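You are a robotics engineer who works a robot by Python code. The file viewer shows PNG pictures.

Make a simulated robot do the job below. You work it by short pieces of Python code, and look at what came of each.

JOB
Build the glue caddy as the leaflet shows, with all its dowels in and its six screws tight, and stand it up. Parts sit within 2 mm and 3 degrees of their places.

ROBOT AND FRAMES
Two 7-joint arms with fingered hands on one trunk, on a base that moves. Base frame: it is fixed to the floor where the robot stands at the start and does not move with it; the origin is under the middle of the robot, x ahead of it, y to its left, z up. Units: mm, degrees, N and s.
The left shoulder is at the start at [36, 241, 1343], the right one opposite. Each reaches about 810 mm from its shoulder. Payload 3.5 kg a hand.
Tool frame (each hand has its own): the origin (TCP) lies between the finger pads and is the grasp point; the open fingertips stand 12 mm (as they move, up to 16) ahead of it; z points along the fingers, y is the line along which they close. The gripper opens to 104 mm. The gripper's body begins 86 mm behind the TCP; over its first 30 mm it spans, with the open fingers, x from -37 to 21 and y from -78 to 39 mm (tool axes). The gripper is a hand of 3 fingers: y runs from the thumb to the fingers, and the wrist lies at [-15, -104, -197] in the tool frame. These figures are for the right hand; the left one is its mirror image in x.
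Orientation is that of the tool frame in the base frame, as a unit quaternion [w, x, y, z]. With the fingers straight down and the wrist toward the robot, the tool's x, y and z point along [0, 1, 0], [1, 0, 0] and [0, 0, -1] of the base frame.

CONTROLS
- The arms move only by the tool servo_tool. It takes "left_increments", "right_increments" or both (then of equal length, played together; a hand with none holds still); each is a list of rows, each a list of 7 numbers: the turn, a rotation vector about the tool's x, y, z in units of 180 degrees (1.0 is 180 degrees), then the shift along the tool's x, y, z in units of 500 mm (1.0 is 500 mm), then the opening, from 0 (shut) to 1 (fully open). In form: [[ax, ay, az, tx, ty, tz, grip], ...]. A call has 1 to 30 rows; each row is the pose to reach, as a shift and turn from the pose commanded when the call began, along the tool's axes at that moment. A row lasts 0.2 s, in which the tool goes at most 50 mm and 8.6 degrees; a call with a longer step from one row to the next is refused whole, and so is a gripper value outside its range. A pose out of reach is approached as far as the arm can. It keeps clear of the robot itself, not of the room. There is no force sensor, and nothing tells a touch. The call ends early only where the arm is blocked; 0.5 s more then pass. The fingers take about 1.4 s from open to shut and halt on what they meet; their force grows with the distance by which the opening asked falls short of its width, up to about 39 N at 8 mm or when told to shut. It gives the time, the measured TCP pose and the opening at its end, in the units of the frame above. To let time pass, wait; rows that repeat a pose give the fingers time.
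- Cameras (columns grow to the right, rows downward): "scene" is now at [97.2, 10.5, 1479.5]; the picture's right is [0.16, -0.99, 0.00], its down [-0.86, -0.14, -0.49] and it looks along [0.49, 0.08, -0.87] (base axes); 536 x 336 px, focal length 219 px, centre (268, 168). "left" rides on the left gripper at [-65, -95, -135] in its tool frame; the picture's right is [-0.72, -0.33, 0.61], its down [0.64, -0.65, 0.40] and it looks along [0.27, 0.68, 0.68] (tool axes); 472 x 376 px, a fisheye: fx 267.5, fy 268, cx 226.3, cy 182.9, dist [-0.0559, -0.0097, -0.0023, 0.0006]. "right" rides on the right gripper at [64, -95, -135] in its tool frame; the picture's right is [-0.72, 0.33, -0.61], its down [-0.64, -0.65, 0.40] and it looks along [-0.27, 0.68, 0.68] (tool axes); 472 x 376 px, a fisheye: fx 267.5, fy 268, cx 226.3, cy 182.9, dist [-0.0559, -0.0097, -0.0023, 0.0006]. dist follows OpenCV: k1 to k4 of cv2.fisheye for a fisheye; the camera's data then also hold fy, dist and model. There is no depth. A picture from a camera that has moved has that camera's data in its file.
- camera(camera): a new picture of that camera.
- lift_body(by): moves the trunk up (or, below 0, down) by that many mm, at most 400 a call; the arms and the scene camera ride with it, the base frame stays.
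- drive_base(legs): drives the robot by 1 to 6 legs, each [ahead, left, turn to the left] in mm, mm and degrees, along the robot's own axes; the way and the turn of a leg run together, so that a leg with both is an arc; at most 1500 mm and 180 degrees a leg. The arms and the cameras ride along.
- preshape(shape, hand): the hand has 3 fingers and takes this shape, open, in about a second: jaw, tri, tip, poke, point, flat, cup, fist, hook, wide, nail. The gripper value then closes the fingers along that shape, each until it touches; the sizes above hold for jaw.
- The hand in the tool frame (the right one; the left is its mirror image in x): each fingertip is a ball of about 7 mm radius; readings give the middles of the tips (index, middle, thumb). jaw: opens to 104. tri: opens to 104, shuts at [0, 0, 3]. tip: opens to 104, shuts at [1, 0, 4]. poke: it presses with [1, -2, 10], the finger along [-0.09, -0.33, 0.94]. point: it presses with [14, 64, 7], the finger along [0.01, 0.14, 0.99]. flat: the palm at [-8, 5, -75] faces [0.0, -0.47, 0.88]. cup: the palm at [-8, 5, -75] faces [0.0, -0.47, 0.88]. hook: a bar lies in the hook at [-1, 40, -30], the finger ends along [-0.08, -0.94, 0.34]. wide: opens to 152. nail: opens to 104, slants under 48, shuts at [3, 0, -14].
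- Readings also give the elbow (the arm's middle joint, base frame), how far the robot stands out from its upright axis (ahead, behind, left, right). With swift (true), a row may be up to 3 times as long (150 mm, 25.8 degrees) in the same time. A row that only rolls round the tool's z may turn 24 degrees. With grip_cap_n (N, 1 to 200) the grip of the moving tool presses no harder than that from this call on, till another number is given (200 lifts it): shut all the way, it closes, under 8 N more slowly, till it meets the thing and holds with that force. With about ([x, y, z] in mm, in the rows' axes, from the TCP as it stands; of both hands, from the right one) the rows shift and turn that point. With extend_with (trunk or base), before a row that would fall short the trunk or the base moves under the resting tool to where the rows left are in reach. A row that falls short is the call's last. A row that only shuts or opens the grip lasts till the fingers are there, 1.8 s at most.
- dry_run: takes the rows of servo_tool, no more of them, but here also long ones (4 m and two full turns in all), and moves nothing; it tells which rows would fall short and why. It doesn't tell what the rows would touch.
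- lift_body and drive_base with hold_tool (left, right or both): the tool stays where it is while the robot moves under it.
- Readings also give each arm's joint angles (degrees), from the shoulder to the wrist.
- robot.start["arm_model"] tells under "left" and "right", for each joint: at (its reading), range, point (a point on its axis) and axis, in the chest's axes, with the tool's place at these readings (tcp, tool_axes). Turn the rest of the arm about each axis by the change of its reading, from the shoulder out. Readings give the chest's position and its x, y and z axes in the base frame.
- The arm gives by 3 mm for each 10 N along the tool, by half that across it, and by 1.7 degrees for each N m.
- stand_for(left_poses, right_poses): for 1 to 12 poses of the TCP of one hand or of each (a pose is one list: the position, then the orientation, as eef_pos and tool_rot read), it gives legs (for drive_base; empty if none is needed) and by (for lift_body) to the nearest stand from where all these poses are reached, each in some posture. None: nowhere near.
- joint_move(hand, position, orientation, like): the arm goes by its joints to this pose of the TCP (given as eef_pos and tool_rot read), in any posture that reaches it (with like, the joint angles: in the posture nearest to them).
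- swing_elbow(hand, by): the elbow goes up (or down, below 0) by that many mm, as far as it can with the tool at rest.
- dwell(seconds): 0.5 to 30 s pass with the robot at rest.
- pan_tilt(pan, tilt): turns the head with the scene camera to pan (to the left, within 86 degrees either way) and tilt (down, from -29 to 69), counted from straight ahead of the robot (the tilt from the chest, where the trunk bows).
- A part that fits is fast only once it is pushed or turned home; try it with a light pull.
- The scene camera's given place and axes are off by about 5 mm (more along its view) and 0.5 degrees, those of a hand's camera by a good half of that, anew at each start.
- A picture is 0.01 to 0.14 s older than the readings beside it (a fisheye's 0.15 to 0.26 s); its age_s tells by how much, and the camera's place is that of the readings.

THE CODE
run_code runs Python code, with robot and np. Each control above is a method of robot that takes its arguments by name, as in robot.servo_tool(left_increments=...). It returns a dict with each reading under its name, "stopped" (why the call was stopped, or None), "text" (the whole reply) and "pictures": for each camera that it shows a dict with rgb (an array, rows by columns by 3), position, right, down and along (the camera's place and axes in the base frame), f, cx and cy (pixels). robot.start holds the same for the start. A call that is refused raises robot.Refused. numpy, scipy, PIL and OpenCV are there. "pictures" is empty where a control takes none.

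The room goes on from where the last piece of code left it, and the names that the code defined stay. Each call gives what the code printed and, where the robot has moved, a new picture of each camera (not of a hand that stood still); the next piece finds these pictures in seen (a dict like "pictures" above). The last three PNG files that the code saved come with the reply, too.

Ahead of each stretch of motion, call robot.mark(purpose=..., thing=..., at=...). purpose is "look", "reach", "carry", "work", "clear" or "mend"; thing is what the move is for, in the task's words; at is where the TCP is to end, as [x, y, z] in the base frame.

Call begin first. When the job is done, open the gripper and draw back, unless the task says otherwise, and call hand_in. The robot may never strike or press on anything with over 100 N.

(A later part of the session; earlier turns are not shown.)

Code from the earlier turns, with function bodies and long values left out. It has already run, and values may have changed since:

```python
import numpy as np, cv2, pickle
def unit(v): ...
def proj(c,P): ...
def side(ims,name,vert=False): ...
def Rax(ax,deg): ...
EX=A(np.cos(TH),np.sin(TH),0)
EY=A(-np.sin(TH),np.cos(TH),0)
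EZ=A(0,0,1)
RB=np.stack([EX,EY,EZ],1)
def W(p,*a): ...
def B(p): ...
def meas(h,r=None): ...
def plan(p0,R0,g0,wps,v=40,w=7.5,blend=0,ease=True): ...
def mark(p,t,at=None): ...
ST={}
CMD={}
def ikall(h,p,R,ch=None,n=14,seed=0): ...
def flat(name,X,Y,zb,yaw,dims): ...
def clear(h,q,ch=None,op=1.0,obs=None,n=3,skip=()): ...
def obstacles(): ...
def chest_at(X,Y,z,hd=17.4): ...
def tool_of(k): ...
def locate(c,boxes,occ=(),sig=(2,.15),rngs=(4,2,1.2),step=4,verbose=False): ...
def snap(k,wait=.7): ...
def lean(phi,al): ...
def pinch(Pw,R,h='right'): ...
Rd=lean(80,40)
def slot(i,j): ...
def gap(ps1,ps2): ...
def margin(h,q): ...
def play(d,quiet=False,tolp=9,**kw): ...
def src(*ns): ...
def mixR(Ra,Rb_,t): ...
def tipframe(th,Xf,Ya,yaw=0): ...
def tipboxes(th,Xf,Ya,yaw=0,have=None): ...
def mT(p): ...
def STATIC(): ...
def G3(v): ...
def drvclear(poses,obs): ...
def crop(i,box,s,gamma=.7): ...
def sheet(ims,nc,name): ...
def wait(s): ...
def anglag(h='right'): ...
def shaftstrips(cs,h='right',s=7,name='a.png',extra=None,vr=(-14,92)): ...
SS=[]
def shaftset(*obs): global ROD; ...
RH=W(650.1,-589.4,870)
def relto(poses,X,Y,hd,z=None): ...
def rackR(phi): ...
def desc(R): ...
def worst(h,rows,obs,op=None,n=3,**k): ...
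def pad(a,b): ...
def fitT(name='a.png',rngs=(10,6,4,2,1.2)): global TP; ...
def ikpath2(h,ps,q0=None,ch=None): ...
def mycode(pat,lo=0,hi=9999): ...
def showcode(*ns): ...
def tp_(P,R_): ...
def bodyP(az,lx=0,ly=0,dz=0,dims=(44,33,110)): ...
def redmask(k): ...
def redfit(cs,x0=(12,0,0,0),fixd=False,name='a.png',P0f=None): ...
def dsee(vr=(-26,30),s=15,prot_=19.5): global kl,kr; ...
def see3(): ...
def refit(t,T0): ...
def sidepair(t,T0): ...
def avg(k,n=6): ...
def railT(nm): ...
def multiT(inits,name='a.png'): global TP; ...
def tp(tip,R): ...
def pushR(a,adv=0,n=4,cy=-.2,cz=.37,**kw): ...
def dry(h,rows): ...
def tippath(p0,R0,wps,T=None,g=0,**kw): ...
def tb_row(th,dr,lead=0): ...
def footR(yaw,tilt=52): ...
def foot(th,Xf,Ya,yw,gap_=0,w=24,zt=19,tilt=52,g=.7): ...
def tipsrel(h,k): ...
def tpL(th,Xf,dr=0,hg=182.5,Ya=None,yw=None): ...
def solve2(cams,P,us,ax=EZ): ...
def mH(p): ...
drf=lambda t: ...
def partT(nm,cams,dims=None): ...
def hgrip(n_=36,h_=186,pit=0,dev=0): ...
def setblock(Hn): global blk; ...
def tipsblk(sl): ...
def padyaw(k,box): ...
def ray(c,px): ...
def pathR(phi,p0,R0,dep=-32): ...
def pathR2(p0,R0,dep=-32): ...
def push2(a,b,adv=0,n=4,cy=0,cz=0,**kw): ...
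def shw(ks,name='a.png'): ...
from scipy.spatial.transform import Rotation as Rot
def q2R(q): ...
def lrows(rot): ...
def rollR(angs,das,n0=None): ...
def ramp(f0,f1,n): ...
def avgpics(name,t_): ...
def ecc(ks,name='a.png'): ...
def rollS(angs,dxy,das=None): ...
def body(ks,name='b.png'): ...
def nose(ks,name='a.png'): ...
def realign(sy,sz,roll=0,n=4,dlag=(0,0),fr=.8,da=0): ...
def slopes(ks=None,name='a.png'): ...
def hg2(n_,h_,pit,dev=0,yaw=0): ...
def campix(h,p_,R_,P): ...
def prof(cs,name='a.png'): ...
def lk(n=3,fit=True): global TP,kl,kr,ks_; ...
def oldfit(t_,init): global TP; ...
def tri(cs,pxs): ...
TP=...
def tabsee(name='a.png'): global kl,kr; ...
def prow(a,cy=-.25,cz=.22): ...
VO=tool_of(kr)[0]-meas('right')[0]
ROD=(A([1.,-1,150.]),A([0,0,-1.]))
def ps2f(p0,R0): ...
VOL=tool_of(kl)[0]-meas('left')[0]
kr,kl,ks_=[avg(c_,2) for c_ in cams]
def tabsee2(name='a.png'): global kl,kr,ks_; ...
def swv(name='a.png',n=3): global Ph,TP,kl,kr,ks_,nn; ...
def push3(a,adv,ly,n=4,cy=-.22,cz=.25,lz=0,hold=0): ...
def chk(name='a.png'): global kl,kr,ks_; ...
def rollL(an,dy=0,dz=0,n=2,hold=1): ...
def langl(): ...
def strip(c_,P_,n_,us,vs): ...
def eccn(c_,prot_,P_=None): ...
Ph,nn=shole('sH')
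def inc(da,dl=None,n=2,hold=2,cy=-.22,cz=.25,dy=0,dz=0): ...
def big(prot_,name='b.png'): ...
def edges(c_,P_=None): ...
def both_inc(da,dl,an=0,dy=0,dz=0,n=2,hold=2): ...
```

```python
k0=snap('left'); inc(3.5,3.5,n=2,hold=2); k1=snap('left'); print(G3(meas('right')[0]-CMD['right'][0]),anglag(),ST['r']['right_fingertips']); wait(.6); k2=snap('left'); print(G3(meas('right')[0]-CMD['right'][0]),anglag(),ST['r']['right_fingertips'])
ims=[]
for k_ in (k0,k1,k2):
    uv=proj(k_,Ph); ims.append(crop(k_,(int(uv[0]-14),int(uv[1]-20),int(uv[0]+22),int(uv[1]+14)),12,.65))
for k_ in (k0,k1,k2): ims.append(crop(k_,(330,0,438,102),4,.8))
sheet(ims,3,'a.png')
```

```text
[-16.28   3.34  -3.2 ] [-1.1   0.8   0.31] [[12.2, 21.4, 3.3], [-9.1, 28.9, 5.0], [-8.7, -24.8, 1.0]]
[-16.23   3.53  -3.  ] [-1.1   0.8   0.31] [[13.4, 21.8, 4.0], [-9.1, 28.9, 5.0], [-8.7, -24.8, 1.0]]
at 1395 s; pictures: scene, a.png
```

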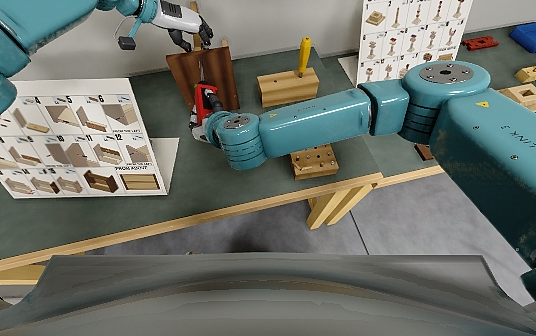

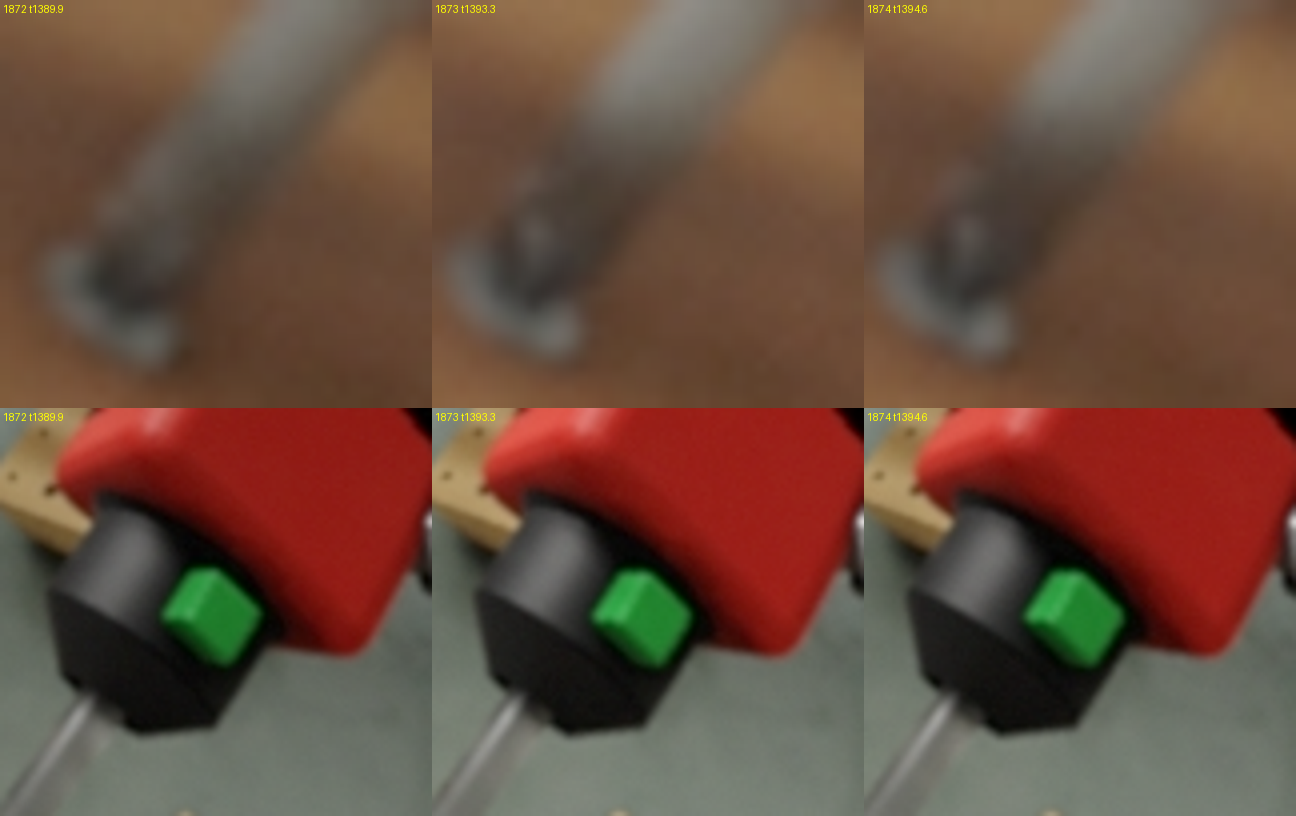

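```python
pc,Rc=CMD['right']; pm,Rm=meas('right'); pl,Rl=CMD['left']; plm=meas('left')[0]
p0=pm+nn*1.0
rowsR=[(pc+(p0-pc)*.6,Rc,0),(p0,Rc,0),(p0-nn*6,Rc,0),(p0-nn*18,Rc,0),(p0-nn*32,Rc,0),(p0-nn*40,Rc,0)]
pl1=plm-EZ*1.5
rowsL=[(pl+(pl1-pl)*f_,Rl,0) for f_ in (.5,1,1,1,1,1)]
assert dry('right',rowsR)=='ok'
mark('clear','screw',rowsR[-1][0])
play({'right':rowsR,'left':rowsL},quiet=True,tolp=40); swv()
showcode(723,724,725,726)
```

```text
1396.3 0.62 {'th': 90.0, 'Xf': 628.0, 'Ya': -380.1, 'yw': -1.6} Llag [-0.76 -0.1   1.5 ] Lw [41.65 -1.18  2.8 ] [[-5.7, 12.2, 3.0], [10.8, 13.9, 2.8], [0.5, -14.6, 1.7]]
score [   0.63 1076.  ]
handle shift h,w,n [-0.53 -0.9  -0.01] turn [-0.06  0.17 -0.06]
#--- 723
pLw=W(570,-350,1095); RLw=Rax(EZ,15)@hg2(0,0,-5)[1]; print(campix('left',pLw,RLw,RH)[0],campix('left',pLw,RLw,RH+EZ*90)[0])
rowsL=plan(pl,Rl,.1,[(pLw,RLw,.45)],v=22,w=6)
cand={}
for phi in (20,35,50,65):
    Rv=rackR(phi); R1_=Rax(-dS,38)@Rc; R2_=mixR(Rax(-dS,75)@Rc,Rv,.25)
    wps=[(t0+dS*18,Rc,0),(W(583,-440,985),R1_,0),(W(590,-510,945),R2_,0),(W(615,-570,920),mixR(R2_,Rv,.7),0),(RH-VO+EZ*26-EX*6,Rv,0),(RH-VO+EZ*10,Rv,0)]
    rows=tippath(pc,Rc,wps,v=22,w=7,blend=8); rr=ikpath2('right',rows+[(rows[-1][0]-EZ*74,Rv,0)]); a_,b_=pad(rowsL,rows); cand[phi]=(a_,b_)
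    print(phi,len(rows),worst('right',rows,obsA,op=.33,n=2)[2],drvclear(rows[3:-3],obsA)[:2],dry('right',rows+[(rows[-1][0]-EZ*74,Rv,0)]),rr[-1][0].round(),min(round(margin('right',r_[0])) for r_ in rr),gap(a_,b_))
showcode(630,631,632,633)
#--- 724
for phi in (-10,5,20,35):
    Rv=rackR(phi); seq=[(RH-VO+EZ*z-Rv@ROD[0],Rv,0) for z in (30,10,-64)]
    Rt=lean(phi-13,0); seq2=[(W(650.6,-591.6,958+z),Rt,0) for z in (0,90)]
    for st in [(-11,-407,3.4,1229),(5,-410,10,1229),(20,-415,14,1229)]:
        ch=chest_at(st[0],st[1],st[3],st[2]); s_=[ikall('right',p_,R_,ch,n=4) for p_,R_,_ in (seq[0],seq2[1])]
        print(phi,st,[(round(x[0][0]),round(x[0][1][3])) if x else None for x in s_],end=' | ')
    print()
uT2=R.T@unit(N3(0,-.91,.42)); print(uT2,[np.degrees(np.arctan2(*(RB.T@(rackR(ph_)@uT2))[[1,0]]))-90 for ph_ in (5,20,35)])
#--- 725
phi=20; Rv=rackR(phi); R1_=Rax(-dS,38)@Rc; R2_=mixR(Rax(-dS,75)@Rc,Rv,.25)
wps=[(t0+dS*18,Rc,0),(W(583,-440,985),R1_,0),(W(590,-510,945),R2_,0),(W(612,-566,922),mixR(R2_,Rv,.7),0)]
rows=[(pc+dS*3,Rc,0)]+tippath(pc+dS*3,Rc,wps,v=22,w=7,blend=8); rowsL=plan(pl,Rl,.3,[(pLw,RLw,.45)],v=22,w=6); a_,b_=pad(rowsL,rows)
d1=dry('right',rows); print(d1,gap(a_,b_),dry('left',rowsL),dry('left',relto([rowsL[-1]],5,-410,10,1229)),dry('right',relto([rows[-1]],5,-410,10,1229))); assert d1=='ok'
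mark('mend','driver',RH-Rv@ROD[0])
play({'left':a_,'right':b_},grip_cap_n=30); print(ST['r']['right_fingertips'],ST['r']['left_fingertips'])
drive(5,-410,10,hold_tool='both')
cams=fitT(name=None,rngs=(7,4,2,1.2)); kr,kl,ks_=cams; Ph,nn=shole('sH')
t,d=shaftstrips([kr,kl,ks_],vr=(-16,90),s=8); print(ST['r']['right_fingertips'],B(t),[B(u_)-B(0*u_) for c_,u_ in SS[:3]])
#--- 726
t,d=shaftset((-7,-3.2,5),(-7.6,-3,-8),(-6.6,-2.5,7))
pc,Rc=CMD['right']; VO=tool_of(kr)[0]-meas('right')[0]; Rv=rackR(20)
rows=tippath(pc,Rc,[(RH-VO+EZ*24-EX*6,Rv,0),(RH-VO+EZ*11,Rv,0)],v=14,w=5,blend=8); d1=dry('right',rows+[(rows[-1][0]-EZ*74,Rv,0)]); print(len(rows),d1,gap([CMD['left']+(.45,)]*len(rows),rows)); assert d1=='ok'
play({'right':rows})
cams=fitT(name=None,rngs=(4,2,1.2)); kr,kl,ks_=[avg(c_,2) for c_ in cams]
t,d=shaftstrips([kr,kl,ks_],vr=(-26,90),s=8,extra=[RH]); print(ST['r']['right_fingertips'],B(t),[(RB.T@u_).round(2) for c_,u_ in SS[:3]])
at 1396 s; pictures: scene, right, a.png
```

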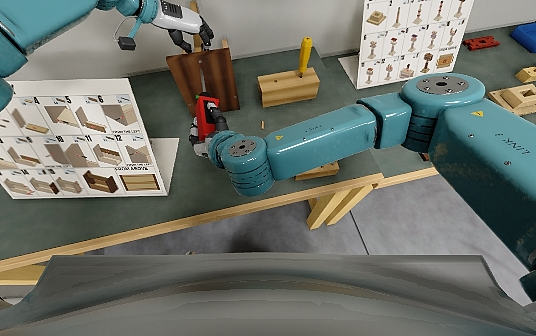

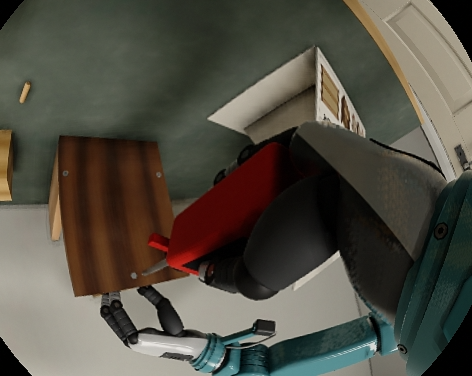

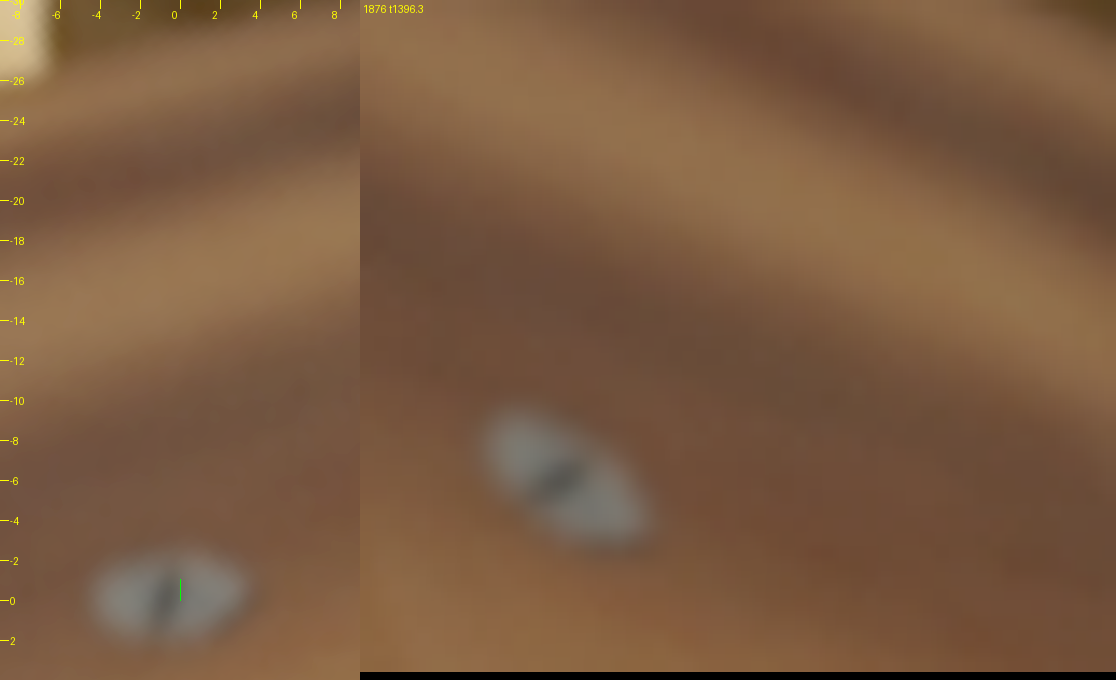

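```python
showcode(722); 
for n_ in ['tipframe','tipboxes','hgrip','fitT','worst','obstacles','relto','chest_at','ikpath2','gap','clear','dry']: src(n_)
print([ (b_.name,(b_.h*2).round(1)) for b_ in mT(TP)],VO,VOL)
```

```text
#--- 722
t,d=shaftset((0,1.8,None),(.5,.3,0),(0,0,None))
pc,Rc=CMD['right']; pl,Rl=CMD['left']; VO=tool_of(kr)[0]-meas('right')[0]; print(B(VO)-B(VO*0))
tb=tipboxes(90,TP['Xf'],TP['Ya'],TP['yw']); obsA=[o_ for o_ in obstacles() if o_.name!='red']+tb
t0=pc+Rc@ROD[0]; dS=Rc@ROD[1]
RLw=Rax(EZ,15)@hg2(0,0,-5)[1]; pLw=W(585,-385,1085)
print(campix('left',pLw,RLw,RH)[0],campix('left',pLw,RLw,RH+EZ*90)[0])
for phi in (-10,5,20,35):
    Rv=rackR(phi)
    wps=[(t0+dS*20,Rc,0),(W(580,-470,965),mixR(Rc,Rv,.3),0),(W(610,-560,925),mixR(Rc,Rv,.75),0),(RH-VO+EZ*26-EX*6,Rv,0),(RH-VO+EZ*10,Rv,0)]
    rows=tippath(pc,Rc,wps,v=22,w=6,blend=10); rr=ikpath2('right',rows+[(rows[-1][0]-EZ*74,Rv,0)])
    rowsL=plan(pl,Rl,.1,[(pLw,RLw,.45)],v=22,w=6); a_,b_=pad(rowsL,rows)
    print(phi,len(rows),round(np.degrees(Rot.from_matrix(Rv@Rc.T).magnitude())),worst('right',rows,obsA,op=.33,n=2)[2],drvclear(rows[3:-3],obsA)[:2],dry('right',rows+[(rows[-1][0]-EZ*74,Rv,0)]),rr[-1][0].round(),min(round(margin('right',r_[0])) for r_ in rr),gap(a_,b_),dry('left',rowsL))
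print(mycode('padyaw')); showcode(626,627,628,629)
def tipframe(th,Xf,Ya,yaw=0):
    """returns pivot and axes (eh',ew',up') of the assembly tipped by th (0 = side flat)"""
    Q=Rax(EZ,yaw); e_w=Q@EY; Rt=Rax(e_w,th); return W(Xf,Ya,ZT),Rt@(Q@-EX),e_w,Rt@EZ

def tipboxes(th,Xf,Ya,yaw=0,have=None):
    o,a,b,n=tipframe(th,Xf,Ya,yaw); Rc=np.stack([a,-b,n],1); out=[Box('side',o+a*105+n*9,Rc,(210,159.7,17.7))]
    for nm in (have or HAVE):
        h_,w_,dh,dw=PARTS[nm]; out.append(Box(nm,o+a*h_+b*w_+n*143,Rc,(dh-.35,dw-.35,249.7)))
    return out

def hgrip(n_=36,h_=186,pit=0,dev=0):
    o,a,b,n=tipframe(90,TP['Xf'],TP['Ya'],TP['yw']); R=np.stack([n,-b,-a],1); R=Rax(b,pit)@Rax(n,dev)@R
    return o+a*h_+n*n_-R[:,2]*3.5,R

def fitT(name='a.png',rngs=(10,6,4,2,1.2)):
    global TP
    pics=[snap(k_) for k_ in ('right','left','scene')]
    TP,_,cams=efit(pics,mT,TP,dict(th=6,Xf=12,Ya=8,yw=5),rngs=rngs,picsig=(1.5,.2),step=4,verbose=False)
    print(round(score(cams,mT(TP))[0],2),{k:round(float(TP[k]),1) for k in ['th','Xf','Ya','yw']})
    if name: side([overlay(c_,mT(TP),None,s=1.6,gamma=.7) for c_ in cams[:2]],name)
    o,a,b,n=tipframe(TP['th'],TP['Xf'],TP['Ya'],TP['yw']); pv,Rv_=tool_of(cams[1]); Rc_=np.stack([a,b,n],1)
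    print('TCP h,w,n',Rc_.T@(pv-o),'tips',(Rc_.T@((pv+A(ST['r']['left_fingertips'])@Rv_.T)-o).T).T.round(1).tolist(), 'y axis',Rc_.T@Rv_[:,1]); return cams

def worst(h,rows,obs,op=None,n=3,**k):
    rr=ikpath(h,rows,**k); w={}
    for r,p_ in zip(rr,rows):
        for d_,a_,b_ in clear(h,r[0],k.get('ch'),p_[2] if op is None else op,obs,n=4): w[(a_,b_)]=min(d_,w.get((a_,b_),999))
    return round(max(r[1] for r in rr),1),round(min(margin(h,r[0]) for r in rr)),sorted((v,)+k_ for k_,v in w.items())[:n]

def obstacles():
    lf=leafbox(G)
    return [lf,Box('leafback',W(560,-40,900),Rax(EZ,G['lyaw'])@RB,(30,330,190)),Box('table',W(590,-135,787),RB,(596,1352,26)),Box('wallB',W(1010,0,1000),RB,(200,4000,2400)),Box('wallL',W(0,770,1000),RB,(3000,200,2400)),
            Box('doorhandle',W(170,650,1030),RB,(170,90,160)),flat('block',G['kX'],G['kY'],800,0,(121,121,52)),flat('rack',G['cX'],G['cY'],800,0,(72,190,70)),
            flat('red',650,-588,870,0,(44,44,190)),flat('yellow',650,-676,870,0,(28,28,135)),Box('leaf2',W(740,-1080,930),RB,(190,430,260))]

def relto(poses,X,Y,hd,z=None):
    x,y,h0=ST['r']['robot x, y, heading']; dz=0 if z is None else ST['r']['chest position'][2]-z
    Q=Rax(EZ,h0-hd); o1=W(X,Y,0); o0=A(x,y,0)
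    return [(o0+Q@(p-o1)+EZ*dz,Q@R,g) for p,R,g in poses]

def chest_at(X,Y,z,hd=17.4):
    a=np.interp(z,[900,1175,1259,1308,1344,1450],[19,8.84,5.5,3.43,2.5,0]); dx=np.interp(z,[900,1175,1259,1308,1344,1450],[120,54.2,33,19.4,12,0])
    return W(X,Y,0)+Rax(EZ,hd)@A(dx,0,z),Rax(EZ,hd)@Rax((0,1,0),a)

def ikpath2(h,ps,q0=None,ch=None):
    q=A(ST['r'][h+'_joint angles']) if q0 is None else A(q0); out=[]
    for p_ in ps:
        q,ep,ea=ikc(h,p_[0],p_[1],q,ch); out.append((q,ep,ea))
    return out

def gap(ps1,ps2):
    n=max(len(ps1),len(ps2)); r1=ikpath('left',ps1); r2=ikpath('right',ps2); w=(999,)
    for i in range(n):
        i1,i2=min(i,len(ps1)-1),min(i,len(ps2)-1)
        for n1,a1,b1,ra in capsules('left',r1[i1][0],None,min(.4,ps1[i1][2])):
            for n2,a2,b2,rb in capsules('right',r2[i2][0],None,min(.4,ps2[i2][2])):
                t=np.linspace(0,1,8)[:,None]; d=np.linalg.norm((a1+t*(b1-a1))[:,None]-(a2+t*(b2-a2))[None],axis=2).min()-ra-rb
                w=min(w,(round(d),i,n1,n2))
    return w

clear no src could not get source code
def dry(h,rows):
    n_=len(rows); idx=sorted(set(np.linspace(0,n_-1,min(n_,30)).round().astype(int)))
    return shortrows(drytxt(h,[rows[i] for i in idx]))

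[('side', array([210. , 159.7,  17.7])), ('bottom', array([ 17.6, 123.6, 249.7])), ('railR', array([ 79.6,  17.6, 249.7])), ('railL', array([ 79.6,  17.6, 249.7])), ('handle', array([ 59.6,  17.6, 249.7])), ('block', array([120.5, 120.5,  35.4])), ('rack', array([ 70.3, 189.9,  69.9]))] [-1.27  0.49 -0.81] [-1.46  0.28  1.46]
at 1396 s; pictures: none, as the robot has not moved
```

```python
t,d=dsee(vr=(-14,92),s=8,prot_=0); print(B(t))
```

```text
tip [-30.16  -2.51  -0.3 ] [99.99  1.49  0.32] lag [ 2.01  0.38 -0.7 ] [[12.2, 22.2, 4.2], [-10.4, 29.3, 5.2], [-8.4, -24.4, 1.9]]
[ 597.76 -381.76  995.  ]
at 1396 s; pictures: a.png
```

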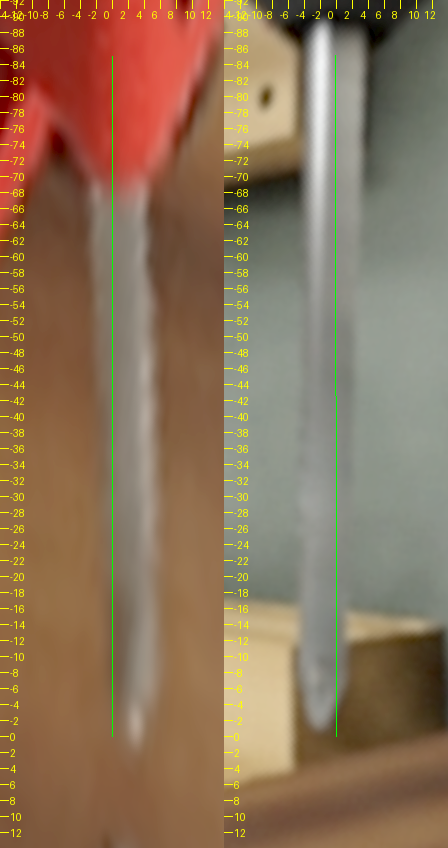

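```python
t,d=shaftset((2.7,.8,None),(-2.,-.2,1.))
pc,Rc=CMD['right']; pl,Rl=CMD['left']; VO=tool_of(kr)[0]-meas('right')[0]; print(B(VO)-B(VO*0))
tb=tipboxes(90,TP['Xf'],TP['Ya'],TP['yw']); obsA=[o_ for o_ in obstacles() if o_.name!='red']+tb
t0=pc+Rc@ROD[0]; dS=Rc@ROD[1]; print(campix('left',pl,Rl,RH)[0])
for phi in (5,20,35):
    Rv=rackR(phi); R1_=Rax(-dS,38)@Rc; R2_=mixR(Rax(-dS,75)@Rc,Rv,.25)
    wps=[(W(583,-440,985),R1_,0),(W(590,-510,945),R2_,0),(W(612,-566,922),mixR(R2_,Rv,.7),0),(RH-VO+EZ*26-EX*6,Rv,0),(RH-VO+EZ*11,Rv,0)]
    rows=tippath(pc,Rc,wps,v=22,w=7,blend=8); ex=rows+[(rows[-1][0]-EZ*74,Rv,0)]
    print(phi,len(rows),drvclear(rows[1:-3],obsA)[:2],'here',dry('right',ex),end=' ')
    for st in [(5,-410,10),(10,-420,6),(20,-420,4)]:
        ch=chest_at(st[0],st[1],1228,st[2]); rr=ikpath2('right',[(pc,Rc,0)]+ex,ch=ch); print(st,round(max(r_[1] for r_ in rr),1),min(round(margin('right',r_[0])) for r_ in rr),rr[-1][0].round(),end=' | ')
    print()
```

```text
ROD [ -5.9  -5.4 147.3] [ 0.03  0.04 -1.  ]
[0.62 0.83 0.88]
[273.96 129.89]
5 27 [(30, 'rack'), (33, 'side')] here ok (5, -410, 10) 0.2 14 [ 76.  19. -69.  69.  45. -62.  37.] | (10, -420, 6) 0.2 18 [ 77.  12. -70.  63.  46. -60.  36.] | (20, -420, 4) 0.2 17 [ 78.  10. -72.  64.  46. -60.  36.] | 
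20 26 [(30, 'rack'), (33, 'side')] here ok (5, -410, 10) 0.2 12 [ 75.  20. -65.  64.  57. -57.  14.] | (10, -420, 6) 0.2 16 [ 77.  12. -67.  59.  58. -56.  12.] | (20, -420, 4) 0.1 15 [ 77.  11. -68.  59.  58. -56.  12.] | 
35 25 [(31, 'rack'), (33, 'side')] here ('24, 25, 26 ', 'the arm is stretched') (5, -410, 10) 0.2 11 [ 75.  18. -60.  56.  70. -58. -13.] | (10, -420, 6) 0.2 14 [ 77.  10. -62.  49.  71. -57. -16.] | (20, -420, 4) 0.2 14 [ 78.   9. -64.  50.  72. -56. -15.] |
at 1396 s; pictures: scene
```

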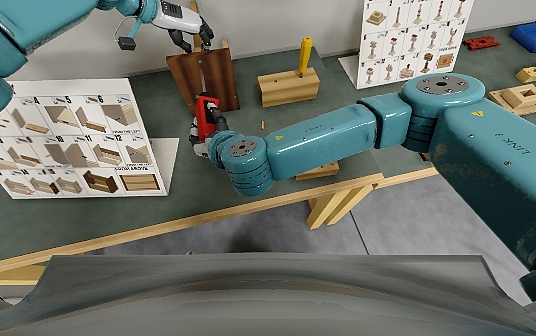

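```python
phi=10; Rv=rackR(phi); R1_=Rax(-dS,38)@Rc; R2_=mixR(Rax(-dS,75)@Rc,Rv,.25)
wps=[(W(583,-440,985),R1_,0),(W(590,-510,945),R2_,0),(W(612,-566,922),mixR(R2_,Rv,.7),0),(RH-VO+EZ*28-EX*6,Rv,0),(RH-VO+EZ*14,Rv,0)]
rows=tippath(pc,Rc,wps,v=22,w=7,blend=8); ex=rows+[(rows[-1][0]-EZ*77,Rv,0)]
d1=dry('right',ex); g_=gap([CMD['left']+(.1,)]*len(rows),rows); print(len(rows),d1,g_,worst('right',rows,obsA,op=.33,n=2)); assert d1=='ok' and g_[0]>10
mark('carry','driver',ex[-1][0])
play({'right':rows},grip_cap_n=30)
cams=fitT(name=None,rngs=(4,2,1.2)); kr,kl,ks_=[avg(c_,2) for c_ in cams]
t,d=shaftstrips([kr,kl,ks_],vr=(-26,90),s=8,extra=[RH]); print(ST['r']['right_fingertips'],B(t),[(RB.T@u_).round(2) for c_,u_ in SS[:3]])
```

```text
27 ok (119, 21, 'fing', 'fing') (np.float64(0.1), 20, [(59, 'cam', 'block'), (68, 'thumb', 'yellow')])
right bench [ 651.84 -587.83 1031.  ] off [3.38 0.88 0.33] ang [ 0.02 -0.12  0.02] open 30.7 q [81.8, -2.7, -45.0, 40.1, 41.0, -65.3, 7.7] elbow [ 274. -688. 1173.]
t 1402.3 robot bench [ -22.72 -405.56] head 3.8 chest z 1229.1 stopped None
0.67 {'th': 89.9, 'Xf': 628.6, 'Ya': -380.1, 'yw': -1.7}
TCP h,w,n [197.67  -0.6   40.74] tips [[194.1, -13.3, 36.9], [199.8, -14.3, 52.0], [194.7, 13.8, 41.6]] y axis [ 0.1  -0.99  0.01]
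[[8.4, 22.1, 4.2], [-11.9, 27.2, 5.5], [-11.5, -24.3, 0.7]] [ 651.92 -589.67  883.02] [array([-0.37, -0.93, -0.  ]), array([-0.97, -0.26, -0.  ]), array([-0.27, -0.96, -0.  ])]
at 1402 s; pictures: scene, right, a.png
```

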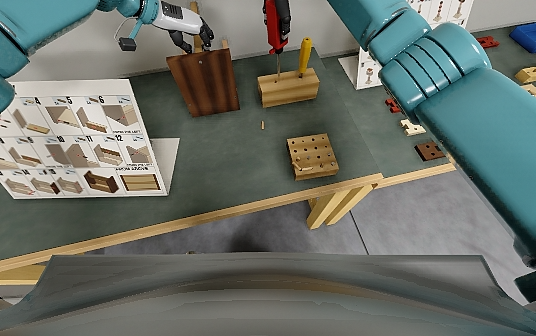

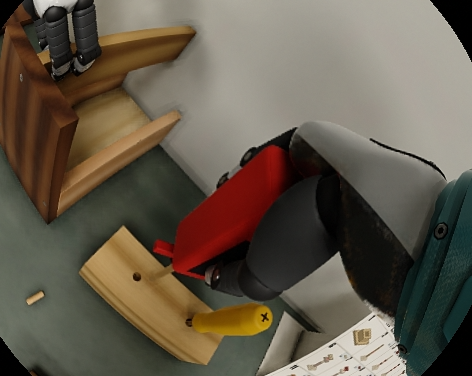

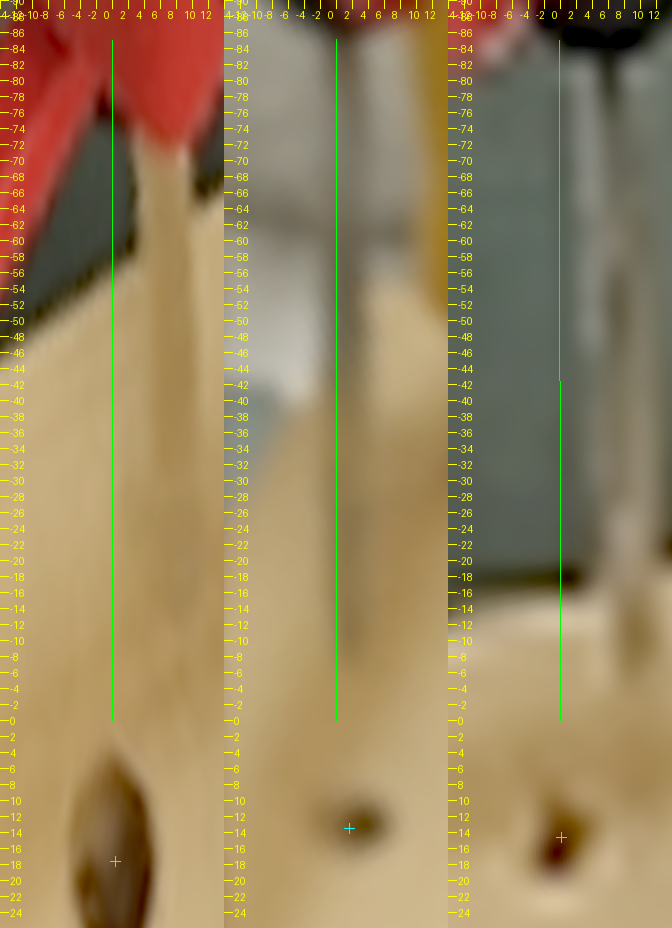

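```python
t,d=shaftset((8.8,6.0,None),(1.0,.6,None),(9.4,5.8,2))
pc,Rc=CMD['right']; pm=meas('right')[0]; VO=tool_of(kr)[0]-pm; Rv=rackR(10); print(B(t),B(VO)-B(VO*0))
rows=tippath(pc,Rc,[(RH-VO+EZ*9+(pc-pm)*.5,Rv,0)],v=5,w=2,blend=2); d1=dry('right',rows+[(rows[-1][0]-EZ*72,Rv,0)]); print(len(rows),d1); assert d1=='ok'
play({'right':rows},quiet=True)
cams=fitT(name=None,rngs=(4,2,1.2)); kr,kl,ks_=[avg(c_,2) for c_ in cams]
t,d=shaftstrips([kr,kl,ks_],vr=(-26,90),s=8,extra=[RH]); print(ST['r']['right_fingertips'],B(t))
```

```text
ROD [-16.3  -5.5 148.7] [ 0.07  0.04 -1.  ]
[ 653.62 -599.85  881.36] [-1.44 -0.34 -0.43]
5 ok
0.66 {'th': 90.0, 'Xf': 628.6, 'Ya': -380.1, 'yw': -1.7}
TCP h,w,n [197.67  -0.63  40.72] tips [[194.1, -13.3, 36.8], [199.8, -14.3, 52.0], [194.7, 13.7, 41.6]] y axis [ 0.1  -0.99  0.01]
[[8.4, 22.1, 4.2], [-11.9, 27.2, 5.5], [-11.5, -24.3, 0.7]] [ 651.91 -590.59  877.83]
at 1404 s; pictures: scene, right, a.png
```

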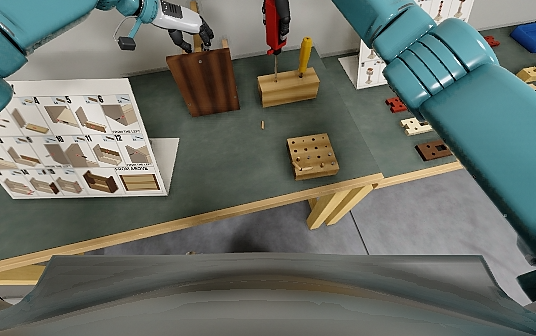

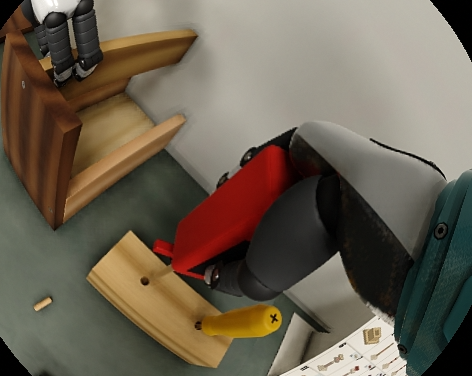

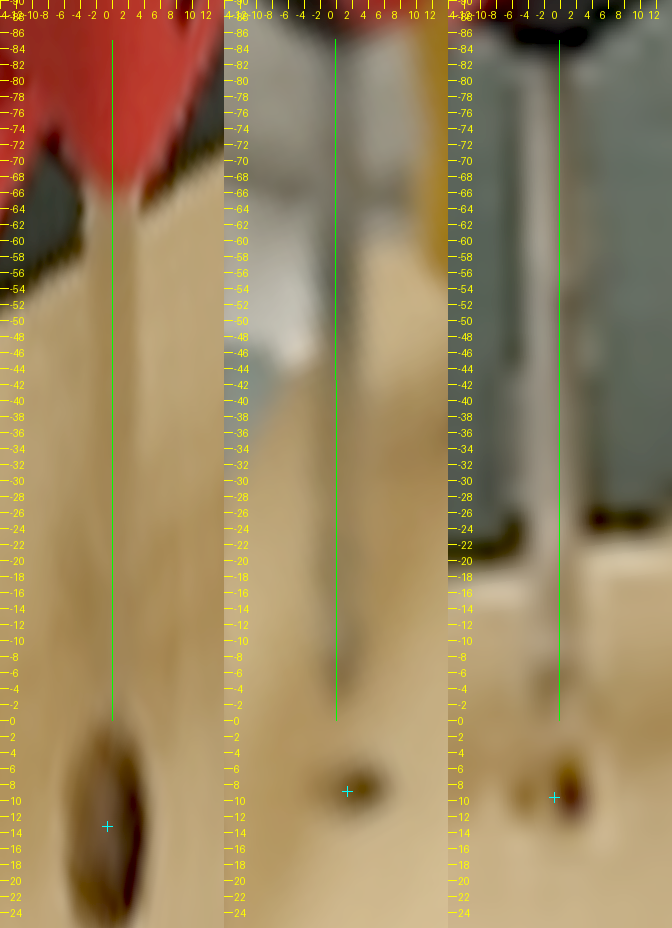

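```python
pc,Rc=CMD['right']; pa=pc-EX*1.6+EY*.8
rows=[(pa-EZ*z,Rc,0) for z in (3,9,16,27,40,52,61,66,69)]
play({'right':rows},grip_cap_n=20); print(ST['r']['right_fingertips'])
kr=locate(snap('right'),STATIC(),sig=(2.5,.3),rngs=(7,4,2,1.2)); ks_=snap('scene'); p,R=tool_of(kr); print(B(p+R@ROD[0]))
side([crop(kr,(100,150,360,350),3,.7),crop(ks_,(240,0,330,110),6,.8)],'a.png')
```

```text
right bench [ 648.11 -584.04  960.8 ] off [ 1.48 -0.33  0.93] ang [0.09 0.1  0.03] open 33.1 q [76.6, -2.1, -49.2, 37.3, 44.9, -56.6, 7.2] elbow [ 268. -688. 1140.]
t 1405.8 robot bench [ -22.72 -405.56] head 3.8 chest z 1226.5 stopped None
[[8.4, 22.1, 4.2], [-11.9, 27.2, 5.5], [-11.7, -24.7, 1.3]]
[ 650.1  -588.1   812.09]
at 1406 s; pictures: scene, right, a.png
```

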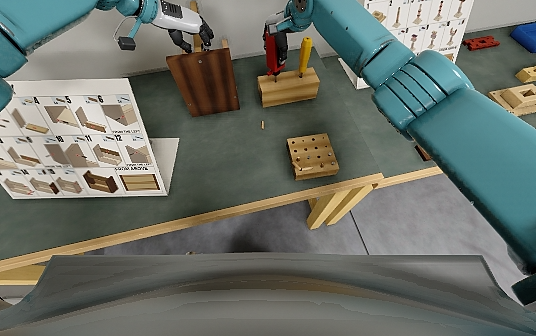

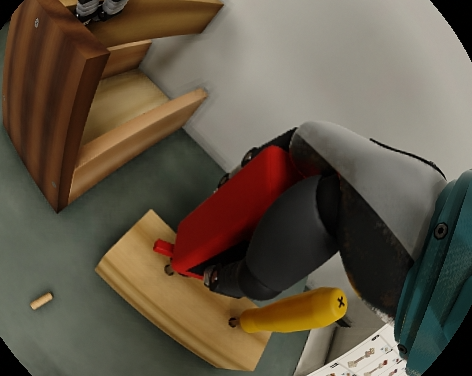

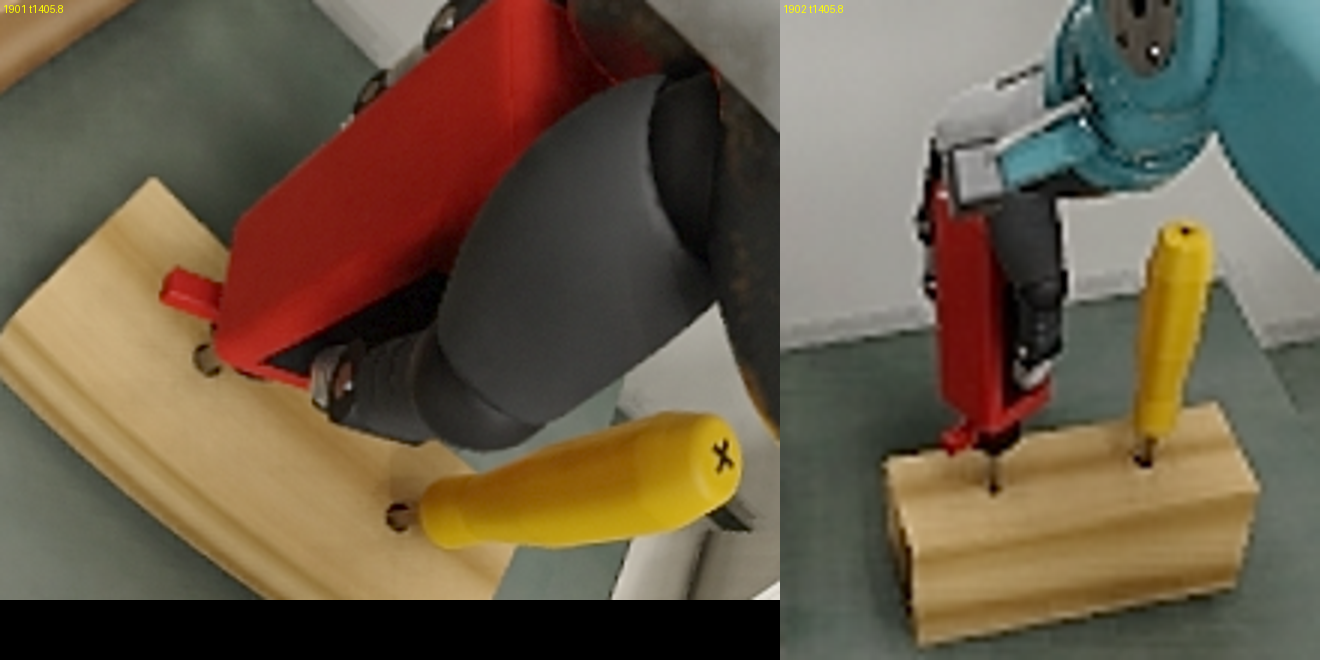

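```python
def hT(phi,Xf,Ya,yw,n_,h_,pit,dr=0,hand='left',g=0):
    o,a,b,n=tipframe(90-phi,Xf,Ya,yw); o9,a9,b9,n9=tipframe(90,Xf,Ya,yw)
    R=Rax(b9,pit)@np.stack([n9,-b9,-a9],1)
    if hand=='right': R=R@np.diag([-1,-1,1.])
    v=a*h_+n*n_; return (o+v-unit(v)*dr-R[:,2]*3.5,R,g)
obsN=[o_ for o_ in obstacles()]
for st,Xf_ in (((-22.7,-405.6,3.8),520),((-22.7,-405.6,3.8),460),((-78,-423,17),460)):
  ch=chest_at(st[0],st[1],1228,st[2])
  for n_ in (140,):
    for p0_,p1_ in ((-5,-45),(-5,-60),(5,-45),(-18,-60)):
        ps=[hT(f_,Xf_,-380,-1.7,n_,192,np.interp(f_,[0,45,90],[p0_,p0_-38,p1_])) for f_ in np.linspace(0,90,10)]
        rr=ikpath2('left',ps,ch=ch); w_={}
        for r_,f_ in zip(rr,np.linspace(0,90,10)):
            for d_,a_,b_ in clear('left',r_[0],ch,.1,obsN+[x for x in tipboxes(90-f_,Xf_,-380,-1.7) if x.name!='handle'],n=3): w_[(a_,b_)]=min(d_,w_.get((a_,b_),999))
        print(st,Xf_,p0_,p1_,[round(r_[1]) for r_ in rr],min(round(margin('left',r_[0])) for r_ in rr),rr[0][0].round(),rr[-1][0].round(),sorted((v,k_) for k_,v in w_.items())[:2], dry('left',relto(ps,*st,1228)))
```

```text
(-22.7, -405.6, 3.8) 520 -5 -45 [0, 0, 0, 0, 0, 0, 8, 28, 44, 50] 1 [ 90.  18. -76.  29. 111. -73. -75.] [  60.   52. -103.  143.  -13.  -61.   19.] [(58, ('cam', 'leaf')), (82, ('fing', 'railR'))] ('7, 8, 9, 10 ', 'joint 4 at its end (1 is at the shoulder)')
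(-22.7, -405.6, 3.8) 520 -5 -60 [0, 0, 0, 0, 0, 0, 15, 42, 46, 26] 1 [ 90.  18. -76.  29. 111. -73. -75.] [ 35.  49. -96. 143. -46. -69.   8.] [(58, ('cam', 'leaf')), (83, ('thumb', 'side'))] ('7, 8, 9, 10 ', 'joint 4 at its end (1 is at the shoulder)')
(-22.7, -405.6, 3.8) 520 5 -45 [22, 0, 0, 0, 0, 0, 0, 20, 40, 50] 1 [ 91.  13. -74.  18. 111. -82. -75.] [  60.   52. -103.  143.  -13.  -61.   19.] [(72, ('cam', 'leaf')), (84, ('fing', 'railR'))] ('1, 8, 9, 10 ', 'the arm is stretched')
(-22.7, -405.6, 3.8) 520 -18 -60 [0, 0, 0, 0, 0, 0, 27, 46, 41, 26] 1 [ 88.  32. -80.  60. 103. -56. -64.] [ 34.  49. -95. 143. -46. -69.   8.] [(35, ('cam', 'leaf')), (73, ('cam', 'side'))] ('7, 8, 9, 10 ', 'joint 4 at its end (1 is at the shoulder)')
(-22.7, -405.6, 3.8) 460 -5 -45 [0, 0, 0, 0, 0, 20, 41, 60, 72, 54] 1 [ 88.  35. -81.  66. 108. -64. -55.] [ 23.  40. -95. 143. -47. -78.   5.] [(50, ('cam', 'leaf')), (69, ('fing', 'railR'))] ('6, 7, 8, 9, 10 ', 'joint 4 at its end (1 is at the shoulder)')
(-22.7, -405.6, 3.8) 460 -5 -60 [0, 0, 0, 0, 0, 23, 51, 71, 49, 27] 1 [ 88.  35. -81.  66. 108. -64. -55.] [ 16.  44. -94. 143. -63. -73.   1.] [(50, ('cam', 'leaf')), (70, ('thumb', 'side'))] ('6, 7, 8, 9, 10 ', 'joint 4 at its end (1 is at the shoulder)')
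(-22.7, -405.6, 3.8) 460 5 -45 [0, 0, 0, 0, 0, 6, 29, 51, 71, 54] 1 [ 89.  27. -79.  49. 114. -75. -59.] [ 24.  40. -95. 143. -47. -78.   6.] [(67, ('cam', 'leaf')), (67, ('fing', 'railR'))] ('6, 7, 8, 9, 10 ', 'joint 4 at its end (1 is at the shoulder)')
(-22.7, -405.6, 3.8) 460 -18 -60 [0, 0, 0, 0, 8, 43, 73, 58, 44, 27] 1 [ 90.  42. -86.  83.  97. -50. -48.] [ 16.  44. -94. 143. -63. -73.   1.] [(34, ('cam', 'leaf')), (58, ('palm', 'side'))] ('5, 6, 7, 8, 9, 10 ', 'joint 4 at its end (1 is at the shoulder)')
(-78, -423, 17) 460 -5 -45 [33, 0, 0, 0, 0, 0, 0, 0, 11, 18] 1 [ 90.  -1. -71.  18. 105. -73. -80.] [ 66.  45. -99. 143.   5. -58.   7.] [(46, ('cam', 'leaf')), (67, ('fing', 'side'))] ('1, 9, 10 ', 'the arm is stretched')
(-78, -423, 17) 460 -5 -60 [33, 0, 0, 0, 0, 0, 0, 5, 20, 12] 1 [ 90.  -1. -71.  18. 105. -73. -80.] [ 43.  46. -93. 143. -26. -59.  -2.] [(46, ('cam', 'leaf')), (67, ('fing', 'side'))] ('1, 9, 10 ', 'the arm is stretched')
(-78, -423, 17) 460 5 -45 [58, 9, 0, 0, 0, 0, 0, 0, 9, 18] 1 [ 91.   1. -75.  19. 110. -78. -75.] [ 65.  45. -98. 143.   5. -58.   6.] [(48, ('fing', 'side')), (48, ('thumb', 'side'))] ('1, 2, 9, 10 ', 'the arm is stretched')
(-78, -423, 17) 460 -18 -60 [0, 0, 0, 0, 0, 0, 0, 9, 19, 12] 1 [ 90.   1. -75.  23. 107. -64. -85.] [ 42.  46. -92. 143. -26. -58.  -3.] [(34, ('cam', 'leaf')), (71, ('palm', 'leaf'))] ('8, 9, 10 ', 'joint 4 at its end (1 is at the shoulder)')
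at 1406 s; pictures: scene
```

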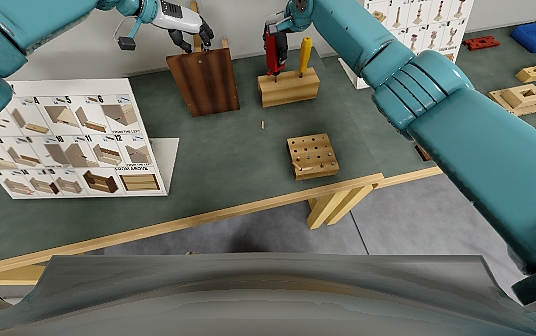

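```python
st=(-78,-423,17)
for cz in (1337,1400,1450):
    ch=chest_at(st[0],st[1],cz,st[2])
    ps=[hT(f_,490,-380,-1.7,140,192,np.interp(f_,[0,45,90],[-12,-48,-50])) for f_ in np.linspace(40,90,6)]
    rr=ikpath2('left',ps,ch=ch); print(cz,[round(r_[1]) for r_ in rr],min(round(margin('left',r_[0])) for r_ in rr),rr[-1][0].round())
    for nm,P in (('sR',W(402,-451,1240)),('sL',W(402,-309,1255)),('sH',W(265,-380,1255))):
        out=[]
        for phi in (-30,0,30,60,90,120):
            s_=ikall('right',P,lean(phi,0),ch,n=3); out.append((phi,round(s_[0][0])) if s_ else None)
        print('  ',nm,out)
print(robot.stand_for(right_poses=[list(W(402,-451,1255))+list(Rot.from_matrix(lean(60,0)).as_quat()[[3,0,1,2]]),list(W(265,-380,1255))+list(Rot.from_matrix(lean(60,0)).as_quat()[[3,0,1,2]])])['text'])
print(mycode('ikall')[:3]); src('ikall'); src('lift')
```

```text
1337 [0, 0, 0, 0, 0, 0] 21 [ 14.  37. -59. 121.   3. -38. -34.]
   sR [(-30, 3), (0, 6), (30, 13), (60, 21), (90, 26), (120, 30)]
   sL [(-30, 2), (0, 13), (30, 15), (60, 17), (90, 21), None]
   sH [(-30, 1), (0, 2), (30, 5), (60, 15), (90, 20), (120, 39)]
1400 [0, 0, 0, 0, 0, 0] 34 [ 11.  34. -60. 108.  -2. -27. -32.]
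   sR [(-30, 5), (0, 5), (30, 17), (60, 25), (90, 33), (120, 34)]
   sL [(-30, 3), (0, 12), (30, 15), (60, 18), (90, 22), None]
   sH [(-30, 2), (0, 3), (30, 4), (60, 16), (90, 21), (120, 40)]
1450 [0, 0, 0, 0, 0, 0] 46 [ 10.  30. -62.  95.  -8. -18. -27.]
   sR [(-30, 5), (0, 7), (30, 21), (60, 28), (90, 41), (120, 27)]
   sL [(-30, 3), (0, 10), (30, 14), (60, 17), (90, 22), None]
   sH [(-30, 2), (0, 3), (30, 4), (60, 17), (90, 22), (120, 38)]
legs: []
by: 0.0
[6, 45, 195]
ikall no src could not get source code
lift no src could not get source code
at 1406 s; pictures: scene
```

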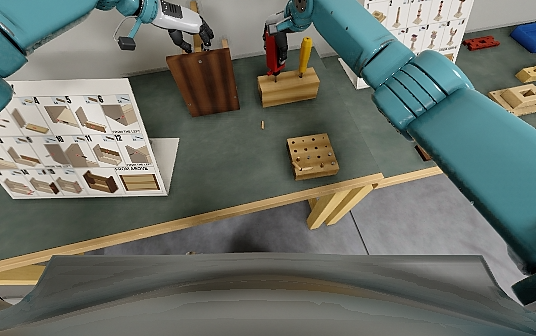

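```python
pc,Rc=CMD['right']; pl,Rl=CMD['left']; print(desc(Rc),B(slot(0,2)),B(slot(1,0)))
pW=pinch(slot(0,2)+EZ*90,Rd)
p0=pc-EZ*3
rowsR=[(p0,Rc,.38),(p0,Rc,.52),(p0,Rc,.68)]+plan(p0,Rc,.68,[(p0+EZ*92,Rc,.7),(W(520,-625,1050),mixR(Rc,Rd,.35),.7),(pW,Rd,.7)],v=30,w=7,blend=18)
dX=TP['Xf']-476; pe=pl-nn*dX
rowsL=[(pl,Rl,0)]*6+plan(pl,Rl,0,[(pl-nn*8,Rl,0),(pe,Rax(EZ,1)@Rl,0)],v=14,w=3,blend=3)
a_,b_=pad(rowsL,rowsR)
obsR=[o_ for o_ in obstacles() if o_.name!='red']+tipboxes(90,628,-380,-1.7)+tipboxes(90,476,-380,-1.7)
print(len(a_),worst('right',rowsR,obsR,op=.7),worst('right',rowsR[7:],[flat('red',650,-590,870,0,(56,56,162))],op=.7),worst('left',rowsL,obstacles(),op=.1),gap(a_,b_),dry('right',rowsR),dry('left',rowsL))
```

```text
y az 10 el 2 | z az 71 tilt 5 [ 337.28 -639.16  835.6 ] [ 371.3  -581.35  835.6 ]
20 (np.float64(0.2), 8, [(37, 'palm', 'yellow'), (56, 'fing', 'yellow'), (56, 'thumb', 'yellow')]) (np.float64(0.2), 8, [(34, 'fing', 'red'), (48, 'thumb', 'red'), (75, 'palm', 'red')]) (np.float64(0.0), 36, [(17, 'cam', 'leaf'), (45, 'palm', 'leaf'), (62, 'wrist', 'leaf')]) (131, 0, 'fing', 'palm') ok ok
at 1406 s; pictures: scene
```

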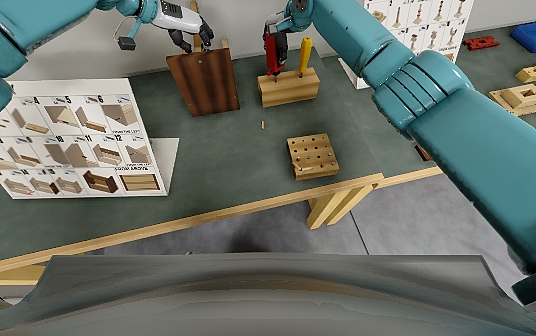

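```python
Re=Rax(EZ,.7)@hT(0,628,-380,-1.7,42,197,-10)[1]; print(np.degrees(Rot.from_matrix(Re@Rl.T).as_rotvec()))
Rm_=mixR(Rl,Re,.6)
rowsL=[(pl,Rl,0)]*5+plan(pl,Rl,0,[(pl-nn*25,Rm_,0),(pe,Re,0)],v=14,w=2.5,blend=3)
a_,b_=pad(rowsL,rowsR); w_=worst('left',rowsL,obstacles(),op=.1); print(len(a_),w_,dry('left',rowsL)); assert w_[2][0][0]>20
mark('carry','caddy',pe)
play({'left':a_,'right':b_},grip_cap_n=200)
cams=multiT([dict(th=90,Xf=476),dict(th=90,Xf=486)],name=None); cams=fitT(rngs=(4,2,1.2)); kr,kl,ks_=cams
```

```text
[ 3.67  9.44 -0.55]
20 (np.float64(0.1), 44, [(35, 'cam', 'leaf'), (61, 'palm', 'leaf'), (78, 'fore', 'leaf')]) ok
left bench [ 517.21 -378.07  997.7 ] off [-0.58  0.04  1.1 ] ang [-0.31 -0.15  0.08] open 13.2 q [100.6, 48.6, -101.7, 100.1, 103.0, -44.0, -35.3] elbow [ 356.  -37. 1239.]
right bench [ 337.25 -637.31  927.5 ] off [ 1.24  1.01 -0.85] ang [ 0.31 -0.18  0.05] open 71.1 q [41.2, 63.2, -62.1, 135.8, 41.2, -39.5, -33.0] elbow [  15. -927. 1102.]
t 1411.3 robot bench [ -22.72 -405.56] head 3.8 chest z 1227.0 stopped None
0.72 {'th': 89.9, 'Xf': 475.9, 'Ya': -372.7, 'yw': -2.1}
0.72 {'th': 89.9, 'Xf': 475.9, 'Ya': -372.7, 'yw': -2.1}
0.72 {'th': 89.9, 'Xf': 475.8, 'Ya': -372.7, 'yw': -2.1}
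TCP h,w,n [197.63  -1.96  40.69] tips [[194.5, -13.7, 36.0], [199.2, -13.9, 52.3], [194.5, 13.1, 40.5]] y axis [ 0.   -1.    0.02]
at 1411 s; pictures: scene, right, left, a.png
```

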